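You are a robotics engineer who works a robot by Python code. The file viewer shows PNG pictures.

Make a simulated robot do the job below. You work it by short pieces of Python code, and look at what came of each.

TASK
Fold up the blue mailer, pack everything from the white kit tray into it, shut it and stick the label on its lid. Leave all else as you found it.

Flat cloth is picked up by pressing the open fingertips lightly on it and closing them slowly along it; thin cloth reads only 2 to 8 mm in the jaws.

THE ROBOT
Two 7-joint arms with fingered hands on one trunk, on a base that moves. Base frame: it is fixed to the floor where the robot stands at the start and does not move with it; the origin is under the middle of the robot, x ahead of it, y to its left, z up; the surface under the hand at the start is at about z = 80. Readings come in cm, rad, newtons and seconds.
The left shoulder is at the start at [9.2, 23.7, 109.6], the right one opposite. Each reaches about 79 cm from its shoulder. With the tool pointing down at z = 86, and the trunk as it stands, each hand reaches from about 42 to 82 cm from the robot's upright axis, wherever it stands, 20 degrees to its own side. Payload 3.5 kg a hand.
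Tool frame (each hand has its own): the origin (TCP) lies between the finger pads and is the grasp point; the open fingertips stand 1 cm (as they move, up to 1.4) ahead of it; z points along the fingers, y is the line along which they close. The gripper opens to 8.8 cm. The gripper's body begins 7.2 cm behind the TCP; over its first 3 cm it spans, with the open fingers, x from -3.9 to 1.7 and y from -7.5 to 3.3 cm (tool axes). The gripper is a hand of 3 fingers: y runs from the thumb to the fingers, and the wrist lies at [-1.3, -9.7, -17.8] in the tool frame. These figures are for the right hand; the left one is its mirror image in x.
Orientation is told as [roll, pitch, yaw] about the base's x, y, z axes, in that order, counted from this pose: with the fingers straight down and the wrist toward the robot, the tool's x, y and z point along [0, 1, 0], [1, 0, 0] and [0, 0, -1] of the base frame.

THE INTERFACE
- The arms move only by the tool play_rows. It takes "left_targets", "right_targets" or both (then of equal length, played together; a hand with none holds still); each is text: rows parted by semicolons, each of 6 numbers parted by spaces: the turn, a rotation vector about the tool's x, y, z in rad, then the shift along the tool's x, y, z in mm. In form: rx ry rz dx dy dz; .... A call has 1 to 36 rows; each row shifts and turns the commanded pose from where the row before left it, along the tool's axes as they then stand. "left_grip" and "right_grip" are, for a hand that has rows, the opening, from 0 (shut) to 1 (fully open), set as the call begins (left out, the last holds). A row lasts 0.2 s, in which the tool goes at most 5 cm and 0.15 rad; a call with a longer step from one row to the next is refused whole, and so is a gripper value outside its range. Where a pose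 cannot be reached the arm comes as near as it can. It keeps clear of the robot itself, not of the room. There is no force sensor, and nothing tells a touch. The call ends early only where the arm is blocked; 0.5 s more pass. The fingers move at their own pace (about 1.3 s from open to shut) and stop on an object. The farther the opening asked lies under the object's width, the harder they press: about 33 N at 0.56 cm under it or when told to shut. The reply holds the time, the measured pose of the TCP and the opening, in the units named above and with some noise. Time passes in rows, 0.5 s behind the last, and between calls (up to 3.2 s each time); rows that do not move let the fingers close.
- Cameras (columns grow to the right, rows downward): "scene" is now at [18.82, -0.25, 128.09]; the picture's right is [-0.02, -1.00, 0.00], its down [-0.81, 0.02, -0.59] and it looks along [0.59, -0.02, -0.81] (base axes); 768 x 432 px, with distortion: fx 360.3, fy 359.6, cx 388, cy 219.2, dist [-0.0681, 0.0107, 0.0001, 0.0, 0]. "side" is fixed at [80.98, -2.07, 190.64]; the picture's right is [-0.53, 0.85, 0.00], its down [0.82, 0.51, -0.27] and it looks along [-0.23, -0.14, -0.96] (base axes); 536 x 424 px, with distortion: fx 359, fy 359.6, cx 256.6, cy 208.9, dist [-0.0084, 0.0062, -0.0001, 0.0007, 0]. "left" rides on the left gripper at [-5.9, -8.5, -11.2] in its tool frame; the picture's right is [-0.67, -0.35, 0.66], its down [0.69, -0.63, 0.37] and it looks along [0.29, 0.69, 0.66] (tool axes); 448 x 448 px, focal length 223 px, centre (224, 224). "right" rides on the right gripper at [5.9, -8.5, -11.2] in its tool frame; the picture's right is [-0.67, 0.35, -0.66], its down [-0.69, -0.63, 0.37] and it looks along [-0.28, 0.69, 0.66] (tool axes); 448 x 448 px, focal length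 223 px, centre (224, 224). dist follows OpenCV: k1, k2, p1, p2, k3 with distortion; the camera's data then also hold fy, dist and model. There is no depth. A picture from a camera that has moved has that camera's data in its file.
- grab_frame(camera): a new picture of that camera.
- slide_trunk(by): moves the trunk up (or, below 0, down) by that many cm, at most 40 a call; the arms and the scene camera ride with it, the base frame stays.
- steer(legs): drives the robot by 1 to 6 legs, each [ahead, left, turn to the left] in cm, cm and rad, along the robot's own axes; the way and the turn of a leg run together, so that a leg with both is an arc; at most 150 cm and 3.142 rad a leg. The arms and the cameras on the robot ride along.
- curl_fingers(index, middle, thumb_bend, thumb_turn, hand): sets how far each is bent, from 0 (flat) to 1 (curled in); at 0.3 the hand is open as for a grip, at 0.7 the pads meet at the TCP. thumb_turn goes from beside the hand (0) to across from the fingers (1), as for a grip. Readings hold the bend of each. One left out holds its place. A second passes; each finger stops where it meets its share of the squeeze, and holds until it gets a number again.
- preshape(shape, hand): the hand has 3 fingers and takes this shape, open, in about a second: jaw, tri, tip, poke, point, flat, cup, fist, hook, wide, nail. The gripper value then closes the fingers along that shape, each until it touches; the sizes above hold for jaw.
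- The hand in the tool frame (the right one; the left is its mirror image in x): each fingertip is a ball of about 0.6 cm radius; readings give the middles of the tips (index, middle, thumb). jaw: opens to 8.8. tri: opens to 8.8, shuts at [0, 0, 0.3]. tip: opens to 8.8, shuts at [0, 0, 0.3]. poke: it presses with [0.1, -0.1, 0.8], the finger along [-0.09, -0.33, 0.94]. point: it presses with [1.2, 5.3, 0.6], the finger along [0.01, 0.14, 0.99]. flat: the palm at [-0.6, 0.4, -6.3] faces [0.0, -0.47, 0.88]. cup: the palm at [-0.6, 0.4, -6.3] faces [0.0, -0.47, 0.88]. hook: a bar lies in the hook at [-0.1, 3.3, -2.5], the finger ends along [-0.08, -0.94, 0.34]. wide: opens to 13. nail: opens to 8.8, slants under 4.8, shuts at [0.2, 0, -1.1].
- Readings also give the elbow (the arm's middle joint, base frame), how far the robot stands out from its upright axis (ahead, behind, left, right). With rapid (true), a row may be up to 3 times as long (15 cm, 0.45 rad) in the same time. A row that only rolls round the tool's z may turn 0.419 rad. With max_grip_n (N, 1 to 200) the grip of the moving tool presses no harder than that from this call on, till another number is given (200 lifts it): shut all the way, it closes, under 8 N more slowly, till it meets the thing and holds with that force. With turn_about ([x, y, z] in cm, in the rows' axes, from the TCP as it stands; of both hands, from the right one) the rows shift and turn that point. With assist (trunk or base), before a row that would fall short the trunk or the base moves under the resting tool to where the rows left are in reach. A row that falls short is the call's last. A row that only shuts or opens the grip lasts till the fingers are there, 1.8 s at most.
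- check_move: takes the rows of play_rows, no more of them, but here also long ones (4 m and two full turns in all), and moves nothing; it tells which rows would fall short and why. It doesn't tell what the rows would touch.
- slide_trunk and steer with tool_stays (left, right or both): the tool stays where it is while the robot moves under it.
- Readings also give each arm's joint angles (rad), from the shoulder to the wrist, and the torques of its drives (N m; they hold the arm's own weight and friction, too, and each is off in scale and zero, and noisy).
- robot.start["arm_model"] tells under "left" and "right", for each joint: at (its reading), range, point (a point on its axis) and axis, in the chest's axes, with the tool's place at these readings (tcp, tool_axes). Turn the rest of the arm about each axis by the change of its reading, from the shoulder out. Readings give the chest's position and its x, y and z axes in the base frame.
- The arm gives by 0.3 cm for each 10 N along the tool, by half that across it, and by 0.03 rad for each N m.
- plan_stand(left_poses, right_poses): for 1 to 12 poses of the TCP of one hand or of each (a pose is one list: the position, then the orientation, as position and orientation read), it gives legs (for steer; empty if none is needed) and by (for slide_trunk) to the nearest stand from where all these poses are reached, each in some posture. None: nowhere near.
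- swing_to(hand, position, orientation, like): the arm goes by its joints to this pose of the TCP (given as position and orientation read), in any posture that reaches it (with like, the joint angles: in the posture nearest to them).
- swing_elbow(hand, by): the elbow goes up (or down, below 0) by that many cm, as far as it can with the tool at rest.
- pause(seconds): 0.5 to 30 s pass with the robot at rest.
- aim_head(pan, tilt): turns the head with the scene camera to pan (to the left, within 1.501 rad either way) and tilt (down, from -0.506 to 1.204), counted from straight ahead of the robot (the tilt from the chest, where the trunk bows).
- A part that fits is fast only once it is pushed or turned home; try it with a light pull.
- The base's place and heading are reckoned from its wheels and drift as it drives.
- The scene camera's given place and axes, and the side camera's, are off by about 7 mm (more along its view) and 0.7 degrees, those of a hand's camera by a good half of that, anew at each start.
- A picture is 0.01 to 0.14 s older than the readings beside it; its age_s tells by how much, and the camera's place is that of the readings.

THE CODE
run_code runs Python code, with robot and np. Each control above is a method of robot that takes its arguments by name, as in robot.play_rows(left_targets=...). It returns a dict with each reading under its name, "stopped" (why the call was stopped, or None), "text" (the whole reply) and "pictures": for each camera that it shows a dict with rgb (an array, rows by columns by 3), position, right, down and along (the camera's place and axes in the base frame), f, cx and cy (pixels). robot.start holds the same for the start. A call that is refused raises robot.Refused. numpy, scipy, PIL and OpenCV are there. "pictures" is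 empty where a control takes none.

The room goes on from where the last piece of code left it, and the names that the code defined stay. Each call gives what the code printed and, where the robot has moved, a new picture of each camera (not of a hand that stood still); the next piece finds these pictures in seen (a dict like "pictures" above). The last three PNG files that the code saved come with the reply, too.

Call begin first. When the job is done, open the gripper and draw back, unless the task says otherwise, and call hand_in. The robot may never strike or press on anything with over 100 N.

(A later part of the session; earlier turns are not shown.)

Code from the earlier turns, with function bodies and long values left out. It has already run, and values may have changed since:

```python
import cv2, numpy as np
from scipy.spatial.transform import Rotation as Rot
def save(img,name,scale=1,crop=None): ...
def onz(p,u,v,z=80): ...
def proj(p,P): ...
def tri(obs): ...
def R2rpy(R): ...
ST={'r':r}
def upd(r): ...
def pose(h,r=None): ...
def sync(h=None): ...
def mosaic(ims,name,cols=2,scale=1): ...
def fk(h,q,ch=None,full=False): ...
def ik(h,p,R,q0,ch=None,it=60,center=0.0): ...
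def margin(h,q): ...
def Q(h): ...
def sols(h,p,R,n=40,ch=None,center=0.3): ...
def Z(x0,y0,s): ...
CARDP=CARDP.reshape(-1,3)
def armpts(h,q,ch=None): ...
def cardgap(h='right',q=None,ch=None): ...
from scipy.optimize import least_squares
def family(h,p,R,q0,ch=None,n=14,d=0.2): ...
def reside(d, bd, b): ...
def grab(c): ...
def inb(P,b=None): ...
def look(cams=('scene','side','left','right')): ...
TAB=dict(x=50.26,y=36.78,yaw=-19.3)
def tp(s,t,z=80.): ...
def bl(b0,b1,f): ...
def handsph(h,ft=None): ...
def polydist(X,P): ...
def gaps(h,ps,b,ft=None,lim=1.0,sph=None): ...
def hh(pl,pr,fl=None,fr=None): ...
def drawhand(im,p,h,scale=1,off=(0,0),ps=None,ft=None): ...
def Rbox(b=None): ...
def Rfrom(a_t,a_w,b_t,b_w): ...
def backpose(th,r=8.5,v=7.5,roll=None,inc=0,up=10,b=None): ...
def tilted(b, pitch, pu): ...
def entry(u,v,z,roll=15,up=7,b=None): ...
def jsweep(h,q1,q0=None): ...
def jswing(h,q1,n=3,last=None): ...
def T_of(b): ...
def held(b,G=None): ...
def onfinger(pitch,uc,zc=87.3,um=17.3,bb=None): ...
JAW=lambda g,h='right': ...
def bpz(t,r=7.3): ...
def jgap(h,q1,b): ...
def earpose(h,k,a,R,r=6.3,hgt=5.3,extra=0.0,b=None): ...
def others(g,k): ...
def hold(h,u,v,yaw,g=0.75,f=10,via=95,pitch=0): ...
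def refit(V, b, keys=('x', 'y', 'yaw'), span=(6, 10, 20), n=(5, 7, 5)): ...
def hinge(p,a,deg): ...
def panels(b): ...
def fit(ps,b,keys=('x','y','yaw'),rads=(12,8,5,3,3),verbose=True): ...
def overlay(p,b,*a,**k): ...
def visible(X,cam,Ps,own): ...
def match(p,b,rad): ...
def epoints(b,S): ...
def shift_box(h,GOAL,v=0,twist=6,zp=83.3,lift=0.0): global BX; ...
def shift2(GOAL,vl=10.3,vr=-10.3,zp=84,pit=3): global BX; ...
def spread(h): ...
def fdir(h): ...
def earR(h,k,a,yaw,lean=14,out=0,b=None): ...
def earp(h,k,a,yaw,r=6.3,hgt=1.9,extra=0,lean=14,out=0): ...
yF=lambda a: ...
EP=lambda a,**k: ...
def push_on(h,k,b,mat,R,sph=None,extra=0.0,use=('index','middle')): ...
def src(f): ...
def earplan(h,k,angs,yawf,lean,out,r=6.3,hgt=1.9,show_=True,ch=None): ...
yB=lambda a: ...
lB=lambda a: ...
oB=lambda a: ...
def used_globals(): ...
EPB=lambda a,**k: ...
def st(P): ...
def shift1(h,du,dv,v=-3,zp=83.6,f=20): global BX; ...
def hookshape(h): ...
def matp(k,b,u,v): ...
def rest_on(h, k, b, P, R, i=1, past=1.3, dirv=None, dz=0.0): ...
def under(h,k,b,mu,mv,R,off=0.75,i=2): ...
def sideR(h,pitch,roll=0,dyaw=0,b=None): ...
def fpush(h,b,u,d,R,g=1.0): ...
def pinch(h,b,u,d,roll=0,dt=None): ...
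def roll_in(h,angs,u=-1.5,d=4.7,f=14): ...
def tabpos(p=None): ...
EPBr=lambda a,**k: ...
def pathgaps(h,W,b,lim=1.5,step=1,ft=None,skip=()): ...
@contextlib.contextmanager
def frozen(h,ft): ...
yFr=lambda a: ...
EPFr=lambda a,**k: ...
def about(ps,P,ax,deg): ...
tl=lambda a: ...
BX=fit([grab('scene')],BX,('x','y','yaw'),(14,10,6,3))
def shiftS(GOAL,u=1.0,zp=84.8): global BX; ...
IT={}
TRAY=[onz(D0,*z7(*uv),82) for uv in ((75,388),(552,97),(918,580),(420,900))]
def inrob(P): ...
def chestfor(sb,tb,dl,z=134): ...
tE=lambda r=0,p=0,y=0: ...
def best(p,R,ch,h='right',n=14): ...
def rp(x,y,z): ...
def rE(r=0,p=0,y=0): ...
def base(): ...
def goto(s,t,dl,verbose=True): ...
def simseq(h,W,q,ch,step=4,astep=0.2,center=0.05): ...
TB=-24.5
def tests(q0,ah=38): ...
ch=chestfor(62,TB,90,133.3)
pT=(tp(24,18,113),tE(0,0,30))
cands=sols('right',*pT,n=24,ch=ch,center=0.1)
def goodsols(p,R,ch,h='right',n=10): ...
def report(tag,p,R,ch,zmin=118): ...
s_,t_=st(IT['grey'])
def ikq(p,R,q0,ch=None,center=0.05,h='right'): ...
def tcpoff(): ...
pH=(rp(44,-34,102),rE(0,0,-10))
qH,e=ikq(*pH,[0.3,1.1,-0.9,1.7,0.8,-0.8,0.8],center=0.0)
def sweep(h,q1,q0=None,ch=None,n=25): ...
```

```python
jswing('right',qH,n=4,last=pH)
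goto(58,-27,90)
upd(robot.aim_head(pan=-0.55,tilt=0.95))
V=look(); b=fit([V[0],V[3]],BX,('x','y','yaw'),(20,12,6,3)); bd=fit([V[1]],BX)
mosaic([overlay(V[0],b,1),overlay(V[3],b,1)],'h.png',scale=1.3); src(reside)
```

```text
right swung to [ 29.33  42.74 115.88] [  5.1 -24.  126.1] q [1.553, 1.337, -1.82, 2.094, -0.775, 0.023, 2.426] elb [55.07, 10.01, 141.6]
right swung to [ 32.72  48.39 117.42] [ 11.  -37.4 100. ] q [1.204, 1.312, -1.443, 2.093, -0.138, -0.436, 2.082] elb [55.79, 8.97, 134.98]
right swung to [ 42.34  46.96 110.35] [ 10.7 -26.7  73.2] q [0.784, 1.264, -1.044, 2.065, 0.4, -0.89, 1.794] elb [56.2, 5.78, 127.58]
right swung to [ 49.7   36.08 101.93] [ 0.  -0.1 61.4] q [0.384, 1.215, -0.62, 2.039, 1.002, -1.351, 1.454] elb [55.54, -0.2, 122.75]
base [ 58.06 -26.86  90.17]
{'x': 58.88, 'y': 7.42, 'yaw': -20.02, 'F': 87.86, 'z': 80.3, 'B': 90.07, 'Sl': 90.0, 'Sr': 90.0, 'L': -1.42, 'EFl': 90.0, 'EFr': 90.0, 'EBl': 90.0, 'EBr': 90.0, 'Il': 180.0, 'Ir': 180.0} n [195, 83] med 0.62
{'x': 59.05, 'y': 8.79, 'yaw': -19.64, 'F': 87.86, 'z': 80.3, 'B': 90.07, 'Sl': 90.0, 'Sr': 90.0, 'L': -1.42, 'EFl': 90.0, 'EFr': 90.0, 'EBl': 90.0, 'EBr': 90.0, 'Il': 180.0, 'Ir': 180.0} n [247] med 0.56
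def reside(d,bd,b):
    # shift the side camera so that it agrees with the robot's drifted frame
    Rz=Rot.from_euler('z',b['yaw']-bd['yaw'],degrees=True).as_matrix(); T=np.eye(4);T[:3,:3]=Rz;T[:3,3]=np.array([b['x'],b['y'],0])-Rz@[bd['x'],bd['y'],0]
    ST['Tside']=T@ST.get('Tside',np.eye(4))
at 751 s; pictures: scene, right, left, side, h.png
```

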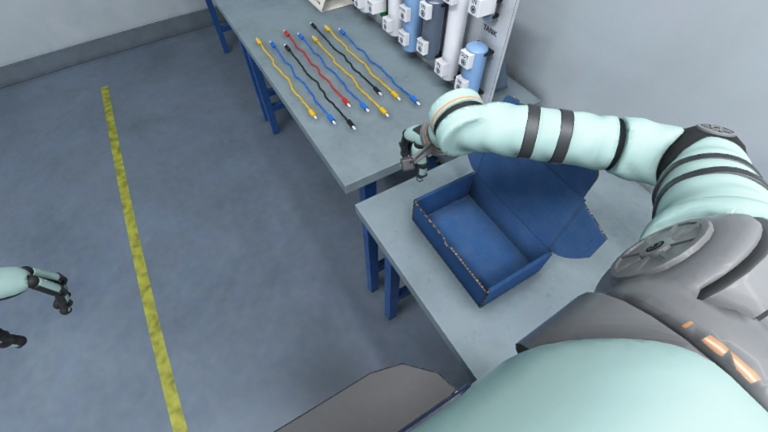

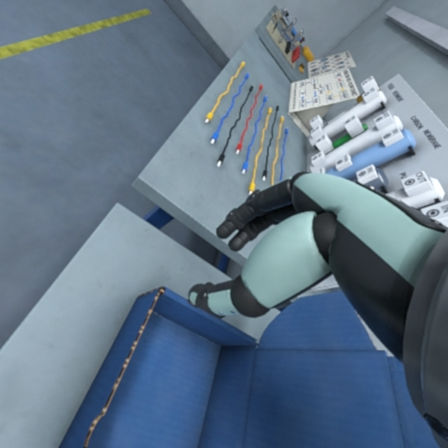

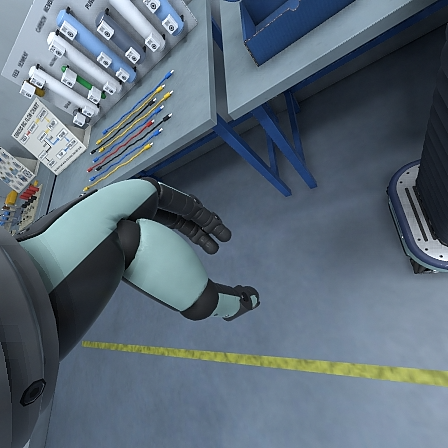

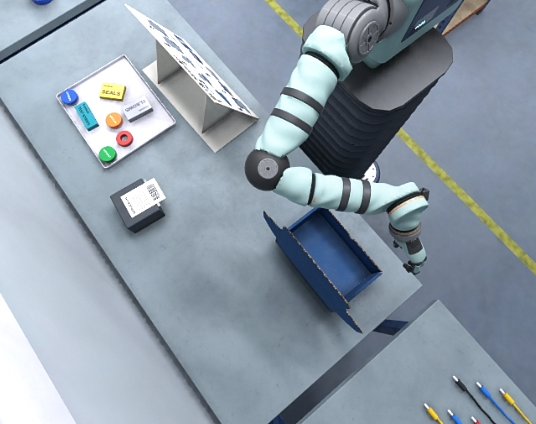

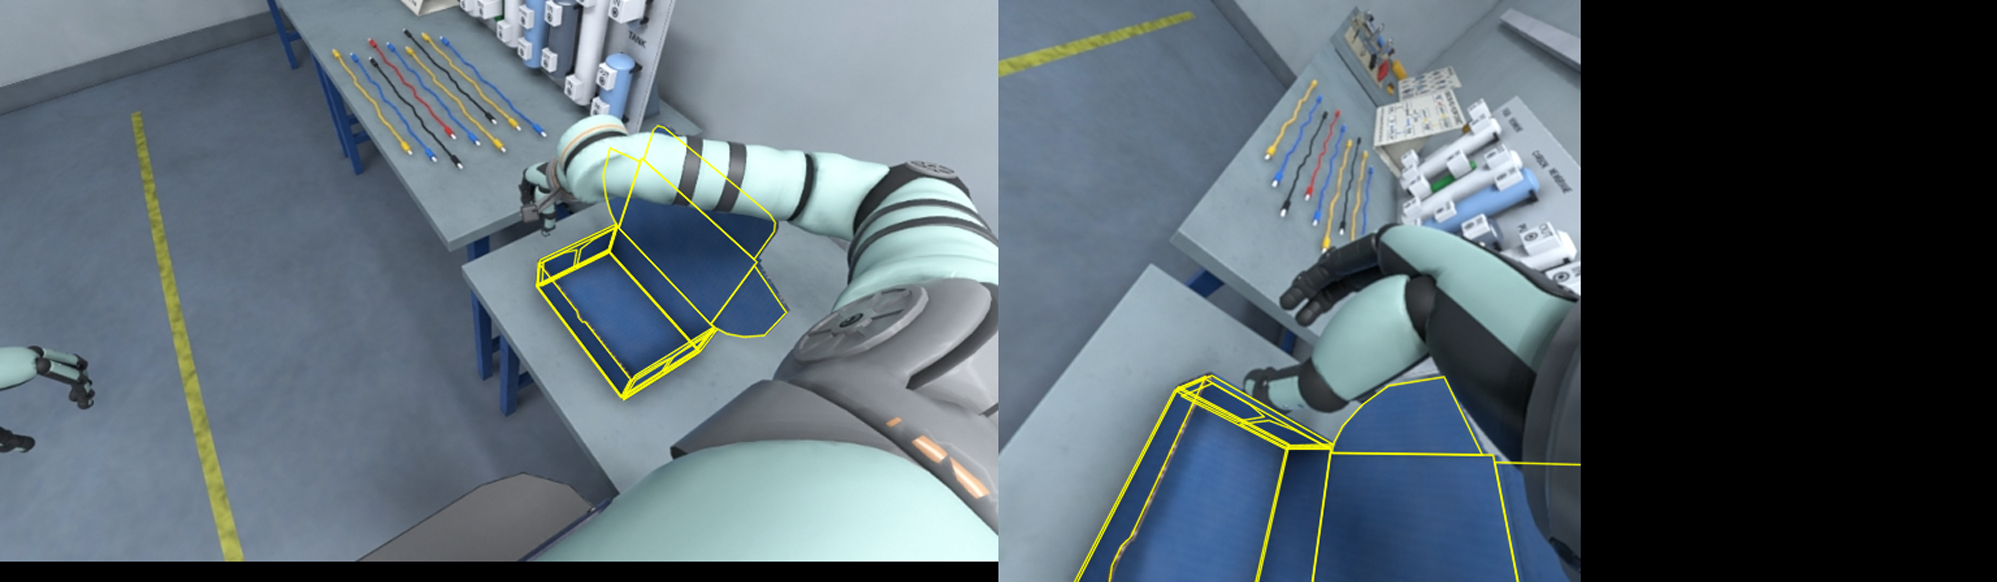

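```python
def applyT(T):
    global TAB,CARDP,TRAY,BX
    f=lambda P:np.array(P)@T[:3,:3].T+T[:3,3]; dy=np.degrees(np.arctan2(T[1,0],T[0,0]))
    ST['Tside']=T@ST.get('Tside',np.eye(4)); CARDP=f(CARDP); TRAY=[f(p) for p in TRAY]
    for k in IT: IT[k]=f(IT[k])
    c=f([TAB['x'],TAB['y'],0]); TAB=dict(TAB,x=c[0],y=c[1],yaw=TAB['yaw']+dy)
    c=f([BX['x'],BX['y'],0]); BX=dict(BX,x=c[0],y=c[1],yaw=BX['yaw']+dy)
def Tfrom(b,bd):
    Rz=Rot.from_euler('z',b['yaw']-bd['yaw'],degrees=True).as_matrix(); T=np.eye(4);T[:3,:3]=Rz;T[:3,3]=np.array([b['x'],b['y'],0])-Rz@[bd['x'],bd['y'],0]; return T
BX=dict(bd); applyT(Tfrom(b,bd))
d=grab('side'); im=cv2.resize(d['rgb'],None,fx=2.5,fy=2.5,interpolation=cv2.INTER_CUBIC)
def dots(im,p,P,sc,col=(255,0,0),r=2,off=(0,0)):
    for uv in proj(p,P): cv2.circle(im,tuple(((uv-off+.5)*sc).astype(int)),r,col,-1)
    return im
dots(im,d,CARDP,2.5); dots(im,d,[tp(s_,0) for s_ in range(0,150,5)]+[tp(0,t_) for t_ in range(0,70,5)],2.5,(255,255,0)); save(im,'d.png')
print(base())
```

```text
[ 56.98 -26.95  90.55]
at 751 s; pictures: d.png
```

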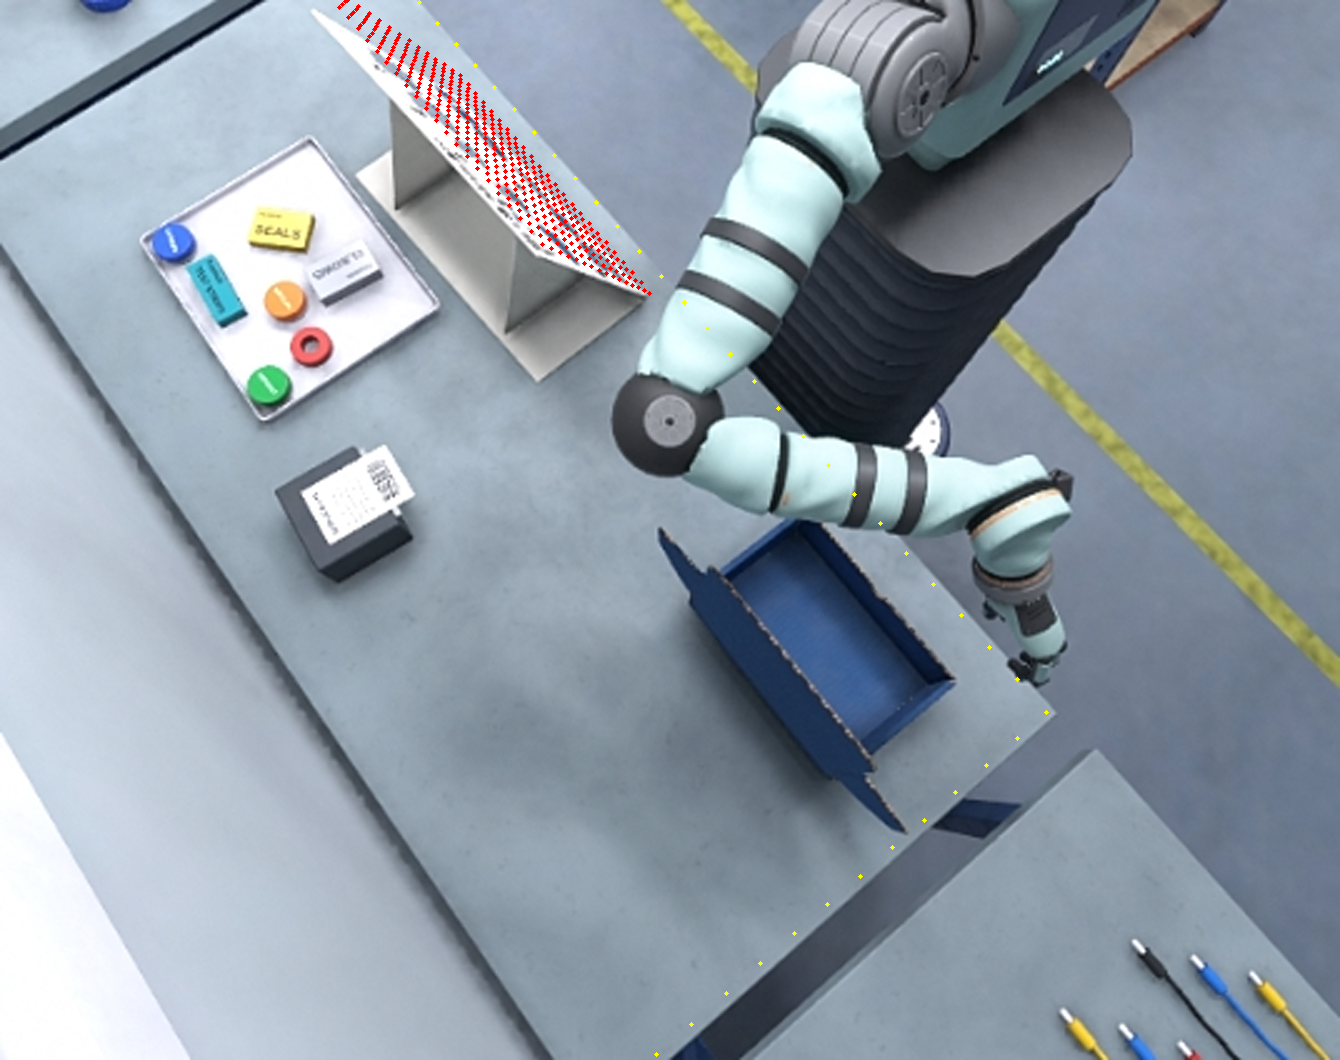

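```python
z25=Z(0,0,2.5)
c_tl=onz(d,*z25(540,255),106.5); c_tr=onz(d,*z25(312,10),106.5); c_bl=onz(d,*z25(646,297),80.3); c_rl=onz(d,*z25(538,380),80.3); c_rr=onz(d,*z25(357,174),80.3)
print([st(c) for c in (c_tl,c_tr,c_bl,c_rl,c_rr)])
c_br=c_bl+(c_tr-c_tl)
pts=[c_bl+(c_br-c_bl)*a+(c_tl-c_bl)*b_ for a in np.linspace(0,1,32) for b_ in np.linspace(0,1,16)]
for uv in ((505,333),(397,208)):
    f_=onz(d,*z25(*uv),80.3); a=(f_-c_bl)@(c_br-c_bl)/np.linalg.norm(c_br-c_bl)**2; top=c_bl+(c_br-c_bl)*a+(c_tl-c_bl)*0.85; print(st(f_),st(top))
    pts+=[f_+(top-f_)*k for k in np.linspace(0,1,12)]
CARDP=np.array(pts)
def post(ah,t,z,yaw,q0,sb=118,pitch=0,roll=0,tb=TB,cz=133.3):
    ch=chestfor(sb,tb,90,cz); p=tp(sb-ah,t,z); R=tE(0,pitch,yaw)@Rot.from_euler('y',roll,degrees=True).as_matrix()
    F_=family('right',p+[0.35,0,-0.1],R,np.array(q0,float),ch,n=10,d=0.15)
    sc=lambda q:min(margin('right',q),0.6)+min(cardgap('right',q,ch),13)/12-0.08*np.abs(q-np.array(q0)).sum()
    q=max(F_,key=sc); el=fk('right',q,ch,True)[2][3]; print(q,'mg %.2f card %.1f'%(margin('right',q),cardgap('right',q,ch)),st(el),el[2].round()); return q
ch=chestfor(118,TB,90,133.3)
qH=post(45,10,113,80,Q('right'))
qV=post(32,36,113,50,[0.3,1.5,-1.1,1.5,1.1,-0.6,1.4])
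qL=post(18,42,101,30,[0.,1.4,-1.1,1.3,1.1,-0.2,1.4])
sweep('right',qH); sweep('right',qV,qH,ch); sweep('right',qL,qV,ch)
for sb in (60,75,90,105): print(sb,cardgap('right',qH,chestfor(sb,TB,90,133.3)))
```

```text
[array([72.8, 18.7]), array([115.2,  20.5]), array([73.6,  3.8]), array([72.8, 22.7]), array([114.8,  24.2])]
[81.2 22.1] [81.2 16.8]
[106.5  22.8] [106.6  17.9]
[ 0.56  1.35 -0.54  2.07  1.34 -1.51  1.45] mg 0.44 card 10.9 [105.3  27.4] 129.0
[ 0.5   2.13 -1.12  1.93  1.31 -0.59  1.41] mg 0.44 card 16.4 [117.4  26.4] 147.0
[ 0.38  2.04 -1.55  1.89  0.32 -0.48  2.55] mg 0.45 card 10.7 [117.1  27.6] 144.0
sweep s,t,z [  7.  -3. 101.] [ 28.  12. 135.] card 25.6 box 8.6
sweep s,t,z [ 68.   0. 109.] [ 99.  40. 136.] card 2.7 box 31.4
sweep s,t,z [ 82.  23. 100.] [111.  47. 136.] card 10.8 box 43.4
60 26.446142907592993
75 19.091268863662577
90 17.739940976614488
105 15.751645227666533
at 751 s; pictures: none, as the robot has not moved
```

```python
qH=post(46,9,117,80,Q('right'))
qV=post(34,37,117,50,[0.5,2.0,-1.1,1.8,1.2,-0.6,1.4])
qL=post(18,44,101,45,[0.2,1.7,-1.3,1.6,1.0,-0.3,1.4])
sweep('right',qH); sweep('right',qV,qH,ch); sweep('right',qL,qV,ch); sweep('right',qV,qH,chestfor(95,TB,90,133.3))
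```

```text
[ 0.68  1.34 -0.53  2.06  1.47 -1.62  1.48] mg 0.46 card 14.8 [103.5  26.8] 130.0
[ 0.66  2.12 -1.13  1.85  1.56 -0.73  1.21] mg 0.45 card 20.1 [117.8  26.5] 147.0
[ 1.06  2.05 -2.23  1.73 -0.24 -0.22  2.63] mg 0.34 card 12.5 [118.9  27.9] 143.0
sweep s,t,z [  6.  -4. 101.] [ 28.  11. 139.] card 25.6 box 8.6
sweep s,t,z [ 67.  -1. 113.] [ 97.  41. 140.] card 6.4 box 31.9
sweep s,t,z [ 80.  24. 100.] [113.  50. 140.] card 12.6 box 43.2
sweep s,t,z [ 44.  -1. 113.] [ 74.  41. 140.] card 17.7 box 14.4
at 751 s; pictures: none, as the robot has not moved
```

```python
def js(q1,n=None,h='right',minclear=5):
    c,zl=sweep(h,q1)
    if c<minclear: raise RuntimeError('sweep too close')
    q0=Q(h); n=n or int(np.ceil(np.abs(q1-q0).max()/0.55)); off=np.array(ST['r'][h+'_position'])-fk(h,q0)[0]
    for i in range(1,n+1):
        q=q0+(q1-q0)*i/n; p,R=fk(h,q)
        r=upd(robot.swing_to(hand=h,position=[float(x) for x in p+off],orientation=[float(x) for x in R2rpy(R)],like=[float(x) for x in q])); sync(h)
        dq=np.abs(Q(h)-q).max()
        if dq>0.3: print('posture off',dq,Q(h),q)
    print('at',st(pose(h)[0]),pose(h)[0][2],'q',Q(h),'card %.1f'%cardgap())
js(qH)
goto(95,TB-0.5,90)
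js(qV)
goto(124,TB-0.5,90)
V=look(); print(cardgap())
d=V[1]; im=cv2.resize(d['rgb'],None,fx=2,fy=2,interpolation=cv2.INTER_CUBIC); drawhand(im,d,'right',2); save(im,'d.png')
im=cv2.resize(V[3]['rgb'],None,fx=2,fy=2,interpolation=cv2.INTER_CUBIC); dots(im,V[3],list(IT.values())+TRAY,2,r=4); save(im,'h.png')
```

```text
sweep s,t,z [  6.  -4. 101.] [ 28.  11. 139.] card 25.6 box 8.6
at [10.1  6. ] 115.72 q [ 0.69  1.35 -0.55  2.06  1.47 -1.62  1.48] card 30.2
base [ 94.99 -24.82  90.84]
sweep s,t,z [ 44.  -2. 112.] [ 74.  40. 139.] card 17.3 box 13.7
at [60.  36.5] 116.18 q [ 0.59  2.13 -1.08  1.84  1.57 -0.69  1.19] card 22.1
base [124.49 -25.49  90.15]
19.145743798355287
at 761 s; pictures: scene, right, left, side, d.png, h.png
```

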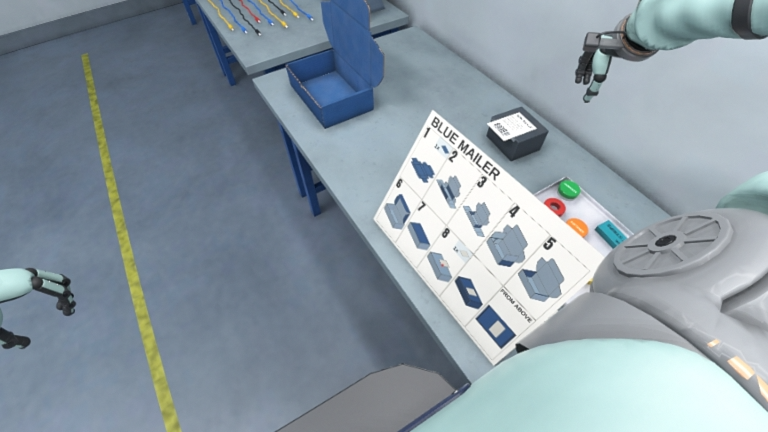

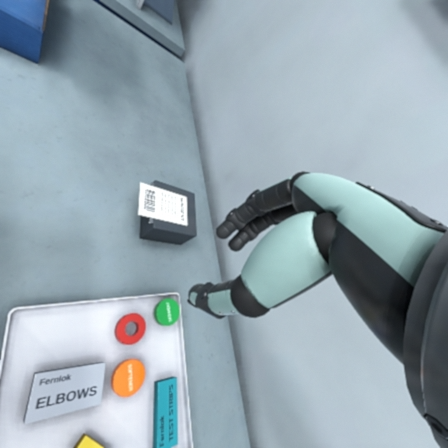

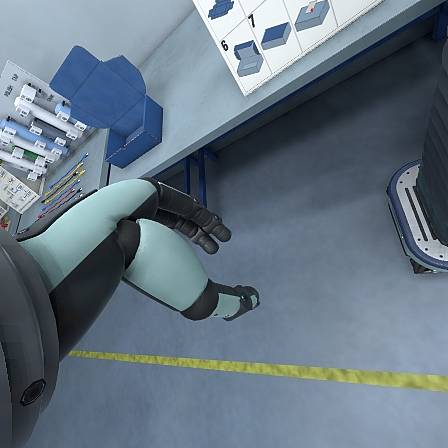

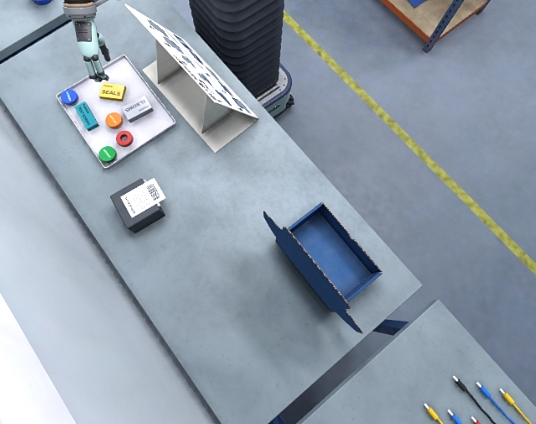

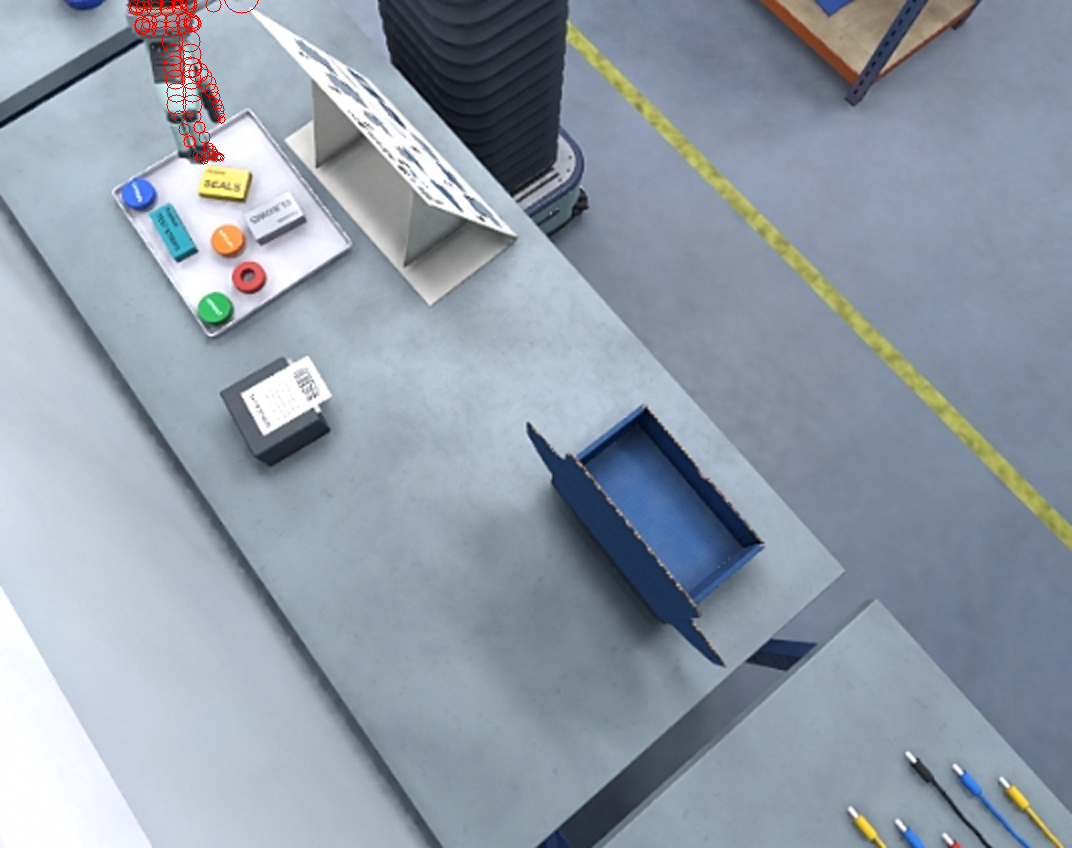

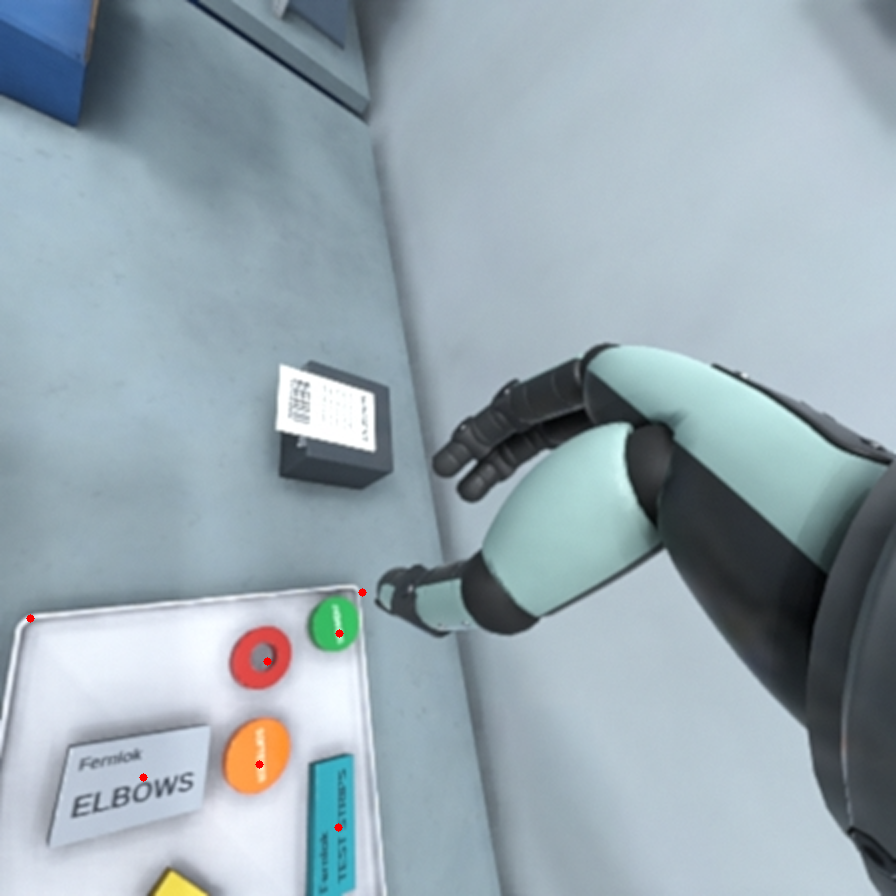

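```python
VW=[V[3]]; VS=V[0]
save(V[0],'s.png',4,crop=(360,100,620,370))
def postW(s,t,z,yaw,q0=None,pitch=0,roll=0,verbose=True,w=0.08):
    q0=Q('right') if q0 is None else np.array(q0,float)
    p=tp(s,t,z); R=tE(0,pitch,yaw)@Rot.from_euler('y',roll,degrees=True).as_matrix()
    F_=family('right',p-tcpoff()+[0.35,0,-0.1],R,q0,None,n=10,d=0.15)
    sc=lambda q:min(margin('right',q),0.6)+min(cardgap('right',q),13)/12-w*np.abs(q-q0).sum()
    q=max(F_,key=sc); el=fk('right',q,None,True)[2][3]
    if verbose: print(q,'mg %.2f card %.1f'%(margin('right',q),cardgap('right',q)),st(el),el[2].round())
    return q
q1=postW(99,45,100,70,[0.2,1.7,-1.3,1.5,1.4,0.2,0.5]); js(q1); VW.append(grab('right'))
q2=postW(114,45,100,45,[0.0,1.7,-1.3,1.5,1.4,0.2,0.8]); js(q2); VW.append(grab('right'))
mosaic(VW[1:],'h.png',scale=2)
```

```text
[ 0.19  1.85 -1.27  1.39  0.42  0.27  1.47] mg 0.71 card 14.6 [121.9  28.3] 139.0
sweep s,t,z [87. 24. 99.] [114.  48. 140.] card 14.8 box 49.0
at [98.8 45.1] 99.85 q [ 0.2   1.84 -1.28  1.36  0.42  0.28  1.47] card 14.9
[-0.02  2.03 -1.5   1.69  1.81  0.49  0.39] mg 0.54 card 12.8 [123.3  27.1] 144.0
sweep s,t,z [95. 32. 98.] [127.  50. 123.] card 12.8 box 55.8
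at [114.2  45. ] 99.96 q [-0.12  2.02 -1.42  1.7   1.83  0.52  0.36] card 12.4
at 768 s; pictures: scene, right, side, s.png, h.png
```

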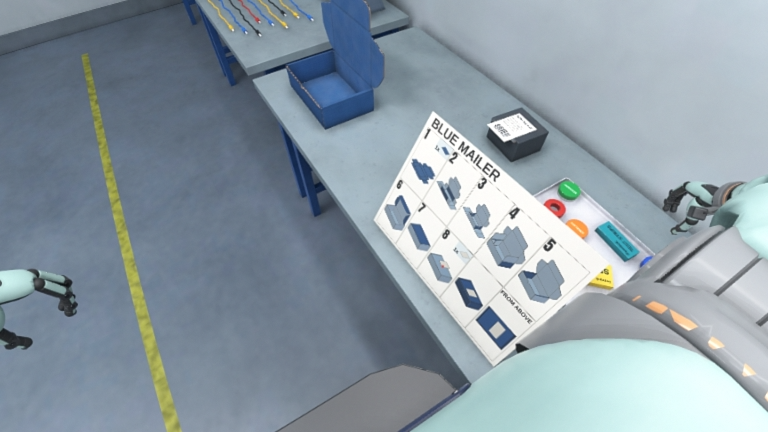

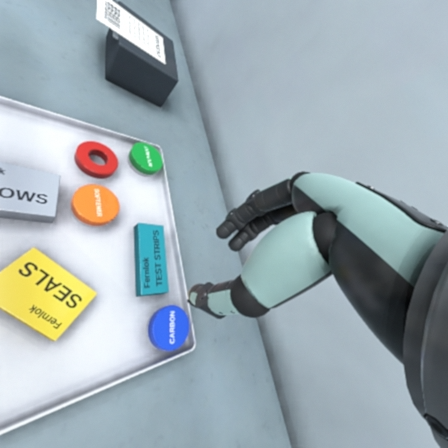

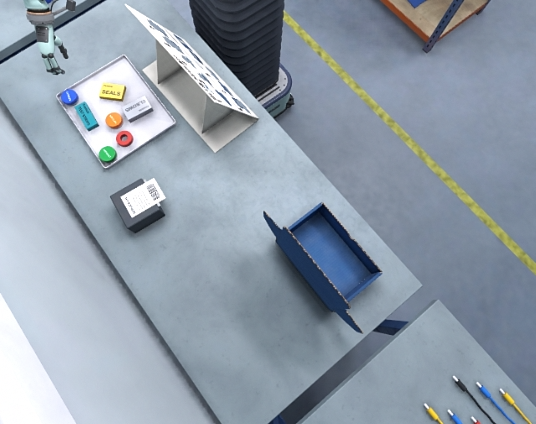

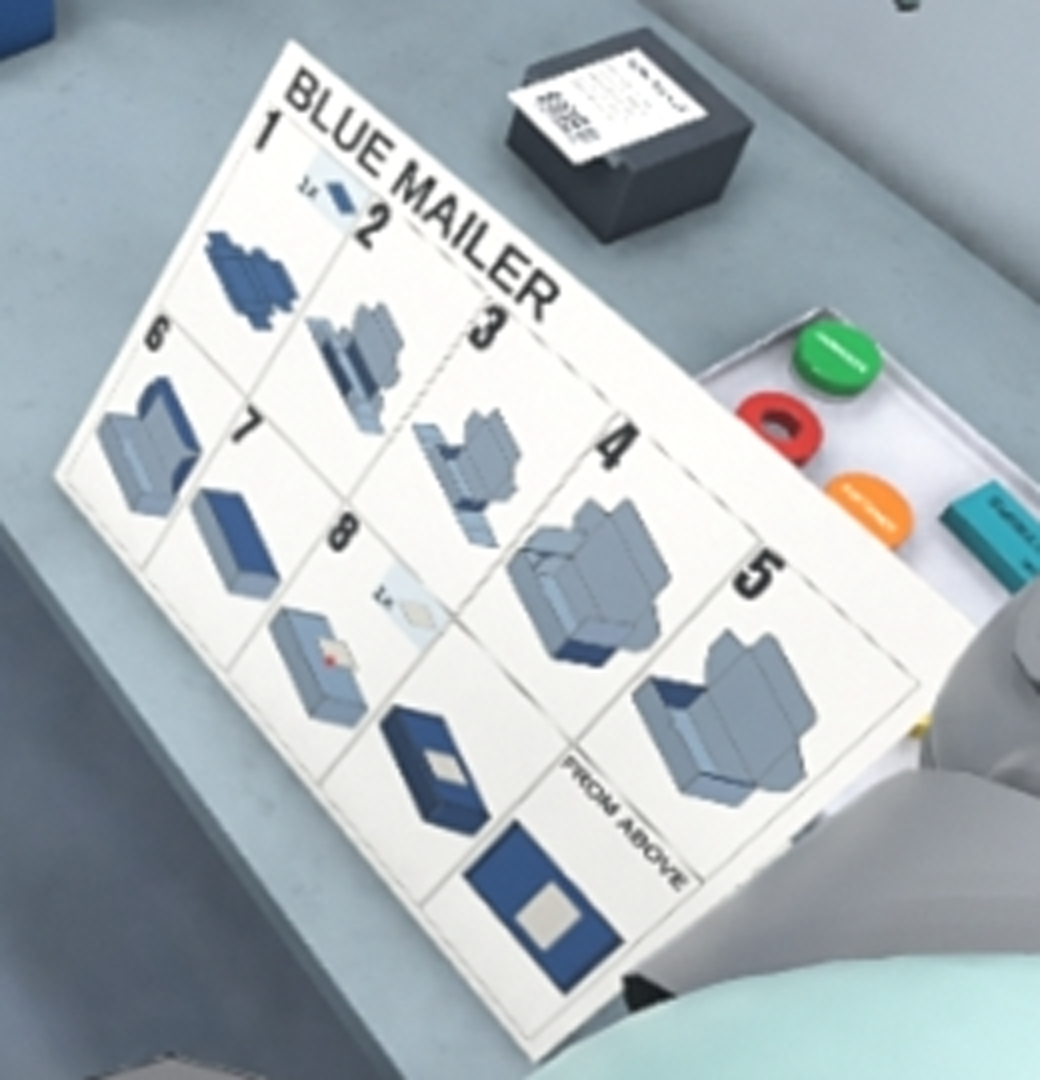

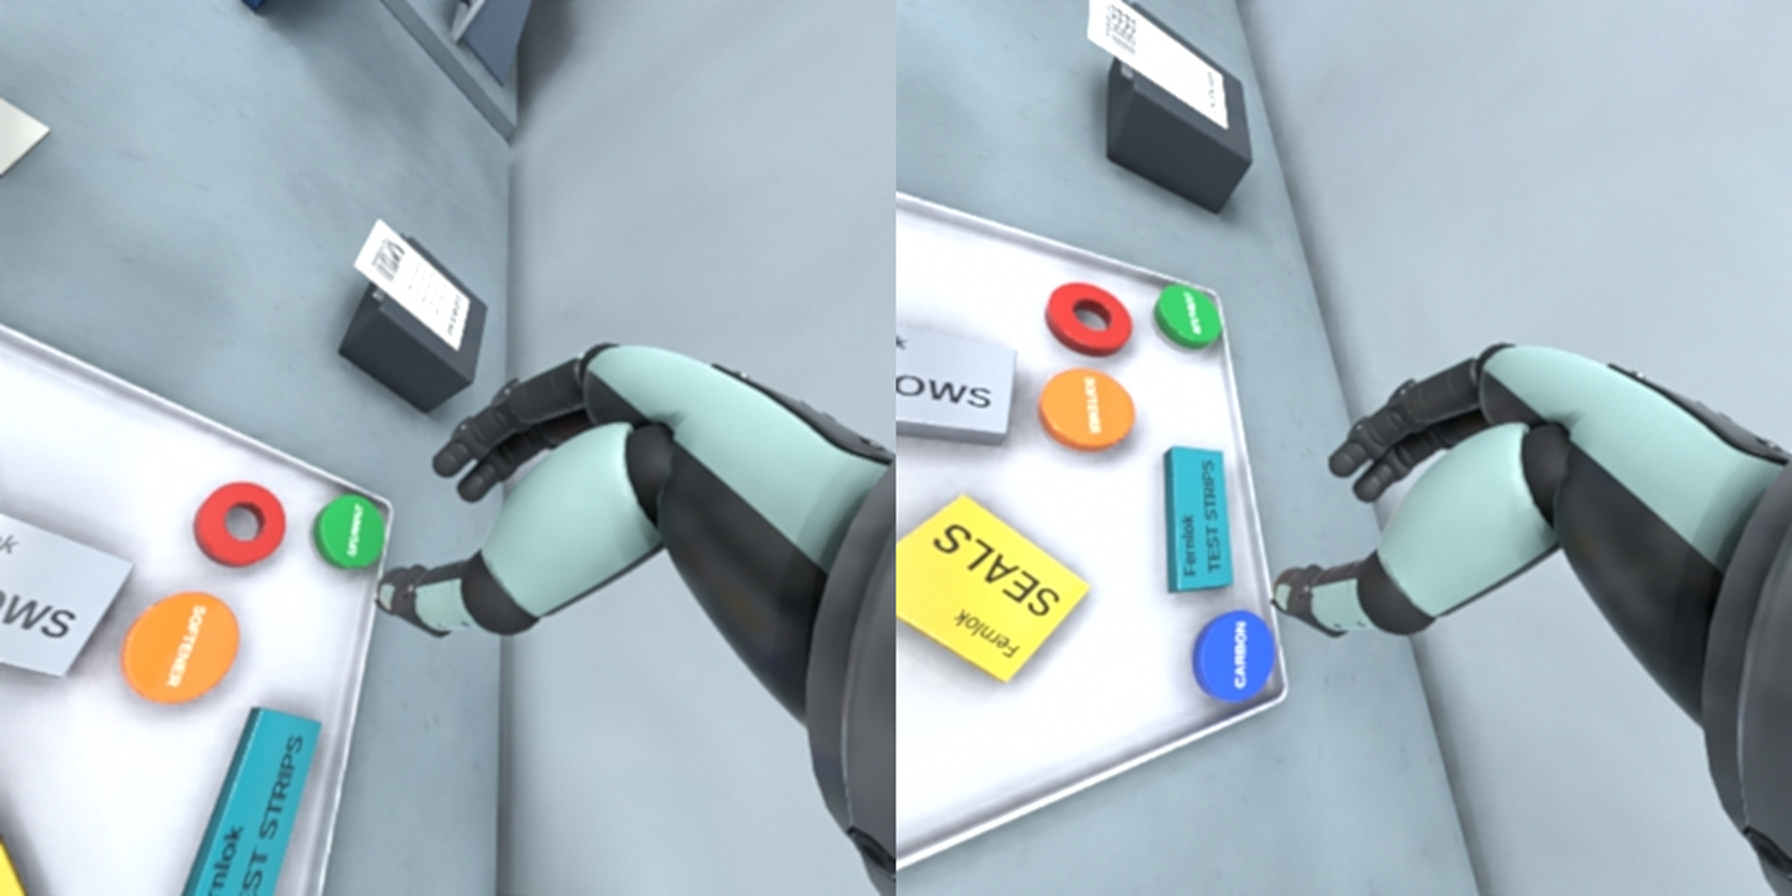

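```python
HUE={'blue':(113,9),'green':(68,14),'orange':(14,7),'red':(0,7),'teal':(94,6),'yellow':(27,7)}
def cmask(p,n,sc=3):
    im=cv2.resize(p['rgb'],None,fx=sc,fy=sc,interpolation=cv2.INTER_CUBIC); H=cv2.cvtColor(im,cv2.COLOR_RGB2HSV).astype(int); h0,dh=HUE[n]
    dd=np.abs((H[...,0]-h0+90)%180-90)
    return ((dd<=dh)&(H[...,1]>105)&(H[...,2]>(130 if n=='blue' else 45))).astype(np.uint8)
def ipts(m):
    a=np.radians(m.get('yaw',0)); c=np.array([m['x'],m['y']])
    if 'r' in m: xy=c+m['r']*np.stack([np.cos(np.linspace(0,6.283,40)),np.sin(np.linspace(0,6.283,40))],1)
    else: xy=c+np.array([[1,1],[1,-1],[-1,-1],[-1,1]])*[m['L']/2,m['W']/2]@np.array([[np.cos(a),np.sin(a)],[-np.sin(a),np.cos(a)]])
    z0=m.get('z0',80.3); return np.vstack([np.c_[xy,np.full(len(xy),z0+m['h'])],np.c_[xy,np.full(len(xy),z0)]])
def hulld(uv,X):
    H=cv2.convexHull(uv.astype(np.float32),returnPoints=False)[:,0]; P=uv[H]; e=np.roll(P,-1,0)-P; L=np.linalg.norm(e,axis=1); k=L>1e-6; P=P[k]; n=np.stack([e[k,1],-e[k,0]],1)/L[k,None]
    if ((P.mean(0)-P)*n).sum(1).mean()>0: n=-n
    return ((X[:,None]-P[None])*n[None]).sum(2).max(1)
def contour(p,n,m,sc=3):
    M=cmask(p,n,sc); M=cv2.morphologyEx(M,cv2.MORPH_CLOSE,np.ones((5,5),np.uint8)); cs=[c for c in cv2.findContours(M,cv2.RETR_EXTERNAL,cv2.CHAIN_APPROX_NONE)[0] if cv2.contourArea(c)>300]
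    c0=proj(p,ipts(m).mean(0))[0]
    if not cs or (ipts(m).mean(0)-p['position'])@p['along']<2: return None
    c=min(cs,key=lambda c:np.linalg.norm((c[:,0].mean(0)+.5)/sc-.5-c0)); X=(c[::4,0]+.5)/sc-.5; Hh,Ww=p['rgb'].shape[:2]
    size=np.ptp(proj(p,ipts(m)),axis=0).max()
    if np.linalg.norm(X.mean(0)-c0)>size: return None
    return X[(X[:,0]>2)&(X[:,1]>2)&(X[:,0]<Ww-3)&(X[:,1]<Hh-3)]
def ifit(views,n,m,keys,verbose=True):
    obs=[(p,contour(p,n,m)) for p in views]; obs=[(p,X) for p,X in obs if X is not None and len(X)>15]
    x0=np.array([m[k] for k in keys],float)
    def f(x):
        mm=dict(m,**dict(zip(keys,x))); return np.concatenate([hulld(proj(p,ipts(mm)),X)+0.17 for p,X in obs]+[(x-x0)*0.05])
    x=x0
    for fs in (6,2,0.7): so=least_squares(f,x,loss='cauchy',f_scale=fs,diff_step=None,x_scale=[5 if k=='yaw' else 1 for k in keys]); x=so.x
    mm=dict(m,**dict(zip(keys,map(float,x))))
    if verbose: print(n,{k:round(v,2) for k,v in mm.items()},st([mm['x'],mm['y'],0]),'views',len(obs),'med %.2f'%np.median(np.abs(so.fun)))
    return mm
IM={}
for n in ('blue','green','orange','red'): IM[n]=ifit(VW,n,dict(x=IT[n][0],y=IT[n][1],r=2.6,h=2.0),('x','y','r','h'))
IM['teal']=ifit(VW,'teal',dict(x=IT['teal'][0],y=IT['teal'][1],yaw=TAB['yaw']-96,L=10.3,W=3.8,h=2.4),('x','y','yaw','L','W','h'))
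IM['yellow']=ifit(VW,'yellow',dict(x=IT['yellow'][0],y=IT['yellow'][1],yaw=TAB['yaw']-48,L=8.1,W=5.6,h=2.),('x','y','yaw','L','W','h'))
def idraw(im,p,m,sc,off=(0,0),col=(0,0,0)):
    P=ipts(m); n=len(P)//2
    if ((P-p['position'])@p['along']).min()<1: return im
    uv=((proj(p,P)-off+.5)*sc).astype(np.int32)
    cv2.polylines(im,[uv[:n]],True,col,1); cv2.polylines(im,[uv[n:]],True,(255,0,255),1); return im
ims=[]
for p in VW:
    im=cv2.resize(p['rgb'],None,fx=3,fy=3,interpolation=cv2.INTER_CUBIC)
    for m in IM.values(): idraw(im,p,m,3)
    ims.append(im[450:,:660] if p is not VW[2] else im[300:1194,:660])
mosaic(ims,'h.png',cols=3)
```

```text
blue {'x': 58.49, 'y': -93.97, 'r': 2.83, 'h': 1.06} [119.1  51.3] views 1 med 0.12
green {'x': 67.81, 'y': -68.52, 'r': 2.59, 'h': 1.64} [92.  51.5] views 3 med 0.70
orange {'x': 56.56, 'y': -75.01, 'r': 2.62, 'h': 2.09} [101.9  43.1] views 3 med 0.55
red {'x': 59.8, 'y': -68.03, 'r': 2.57, 'h': 1.39} [94.2 43.8] views 3 med 0.34
teal {'x': 60.4, 'y': -84.34, 'yaw': -114.82, 'L': 9.91, 'W': 3.83, 'h': 1.62} [109.4  49.9] views 3 med 0.32
yellow {'x': 48.01, 'y': -82.9, 'yaw': -65.41, 'L': 7.98, 'W': 5.45, 'h': 1.26} [112.2  37.7] views 3 med 0.11
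at 768 s; pictures: h.png
```

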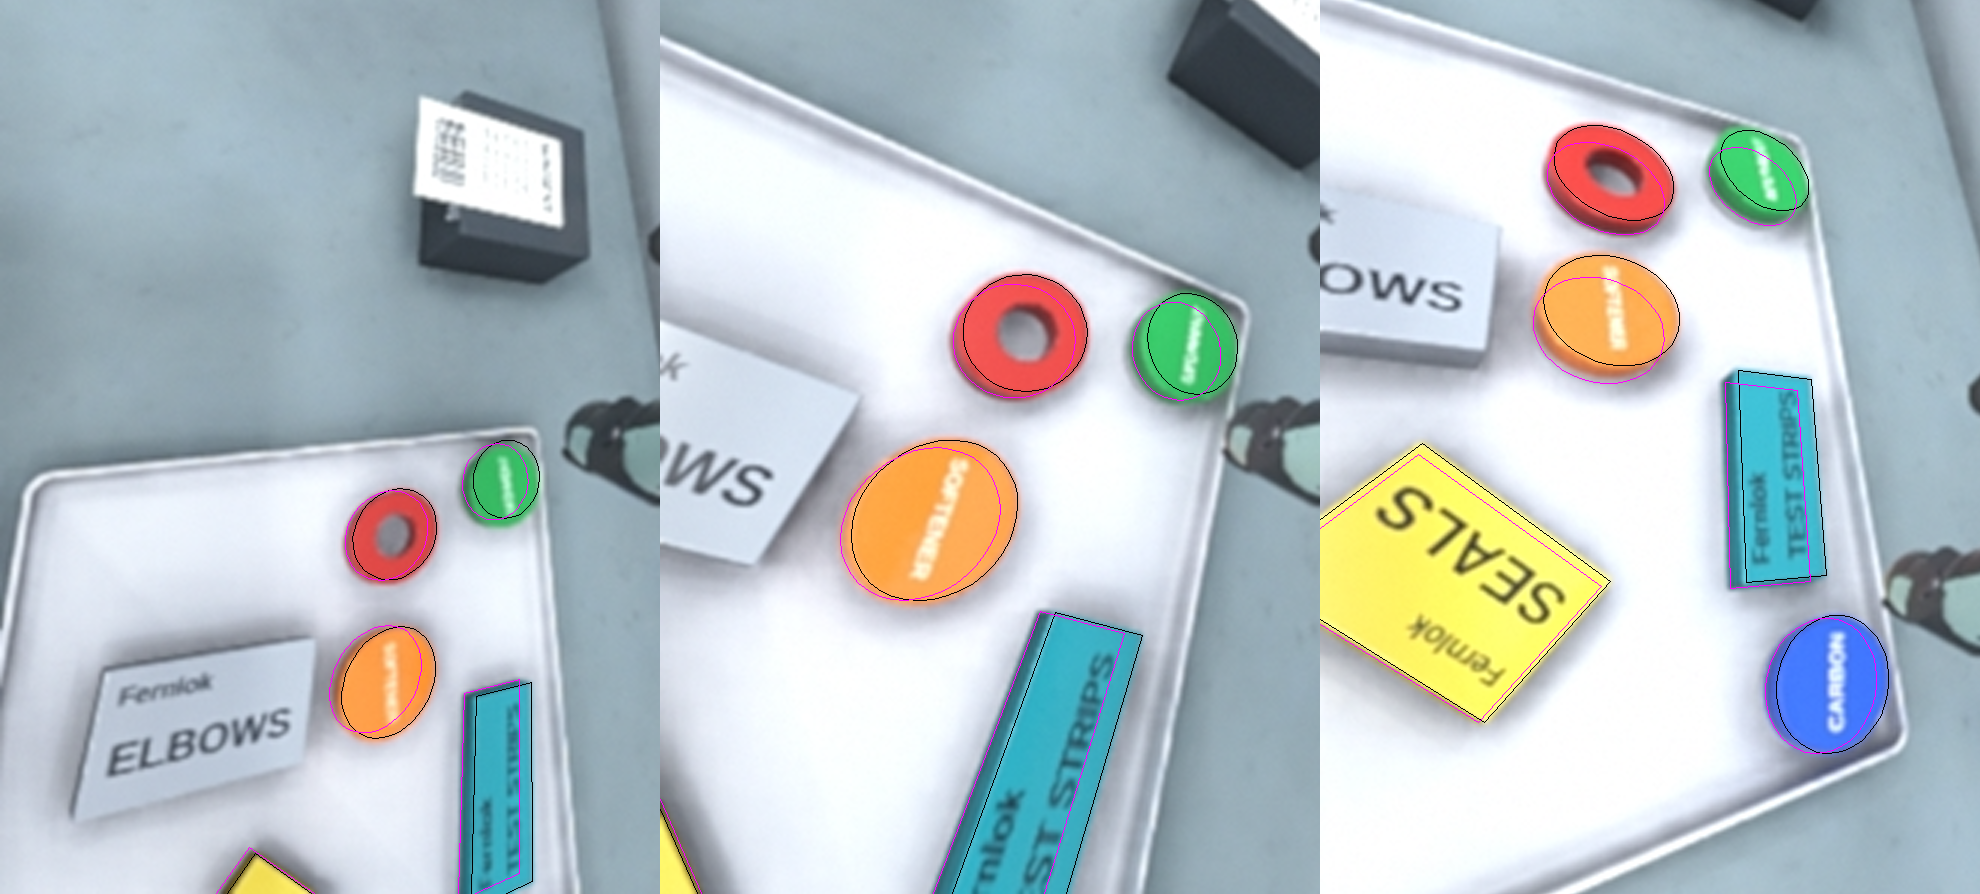

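```python
z0_=Z(0,150,3); z1_=lambda u,v:Z(0,150,3)(u-660,v); z2_=lambda u,v:Z(0,100,3)(u-1320,v)
def T_(*o):
    X,e=tri(list(o)); print(st(X),X[2].round(2),np.round(e,2)); return X
print('rim corner'); T_((VW[0],*z0_(538,432)),(VW[1],*z1_(1245,304)),(VW[2],*z2_(1801,137)))
print('grey'); g1=T_((VW[0],*z0_(315,637)),(VW[1],*z1_(860,398)),(VW[2],*z2_(1502,228)))
g2=T_((VW[0],*z0_(305,760)),(VW[1],*z1_(755,565)),(VW[2],*z2_(1484,352)))
zt=(g1[2]+g2[2])/2; g3=onz(VW[0],*z0_(70,820),zt); g4=onz(VW[0],*z0_(104,667),zt); G_=np.array([g1,g2,g3,g4]); print([st(g) for g in G_],np.linalg.norm(G_-np.roll(G_,1,0),axis=1))
print('grey bottom',[ (zz,st(onz(VW[2],*z2_(1480,367),zz))) for zz in (80.2,80.5,80.8)])
c=G_.mean(0); e=(g1+g2-g3-g4); IM['grey']=dict(x=c[0],y=c[1],yaw=float(np.degrees(np.arctan2(e[1],e[0]))),L=np.linalg.norm(e)/2,W=np.linalg.norm(g1+g4-g2-g3)/2,h=zt-80.3); print(IM['grey'])
print('text green'); T_((VW[0],*z0_(505,481)),(VW[1],*z1_(1194,347)),(VW[2],*z2_(1766,170)))
print('text orange'); T_((VW[0],*z0_(391,683)),(VW[1],*z1_(941,520)),(VW[2],*z2_(1614,310)))
print('red hole'); T_((VW[0],*z0_(397,535)),(VW[1],*z1_(1027,331)),(VW[2],*z2_(1613,174)))
save(VW[1],'h.png',10,crop=(135,225,215,305)); save(VW[2],'s.png',10,crop=(130,290,210,370))
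```

```text
rim corner
[89.1 54. ] 82.3 [0.15 0.16 0.06]
grey
[98.7 39.2] 82.35 [0.03 0.03 0.04]
[104.2  38.7] 82.43 [0.11 0.03 0.11]
[array([98.7, 39.2]), array([104.2,  38.7]), array([103.2,  29.6]), array([97.7, 30.2])] [9.05 5.47 9.08 5.56]
grey bottom [(80.2, array([103.9,  38.7])), (80.5, array([104.1,  38.7])), (80.8, array([104.2,  38.6]))]
{'x': 48.67763816925441, 'y': -71.17603458695093, 'yaw': -26.212178207498663, 'L': 9.065445908875416, 'W': 5.511035843599576, 'h': 2.0874979871063033}
text green
[92.2 51.4] 82.1 [0.12 0.14 0.07]
text orange
[102.   43.1] 82.51 [0.01 0.07 0.08]
red hole
[94.4 43.8] 81.75 [0.1  0.07 0.12]
at 768 s; pictures: h.png, s.png
```

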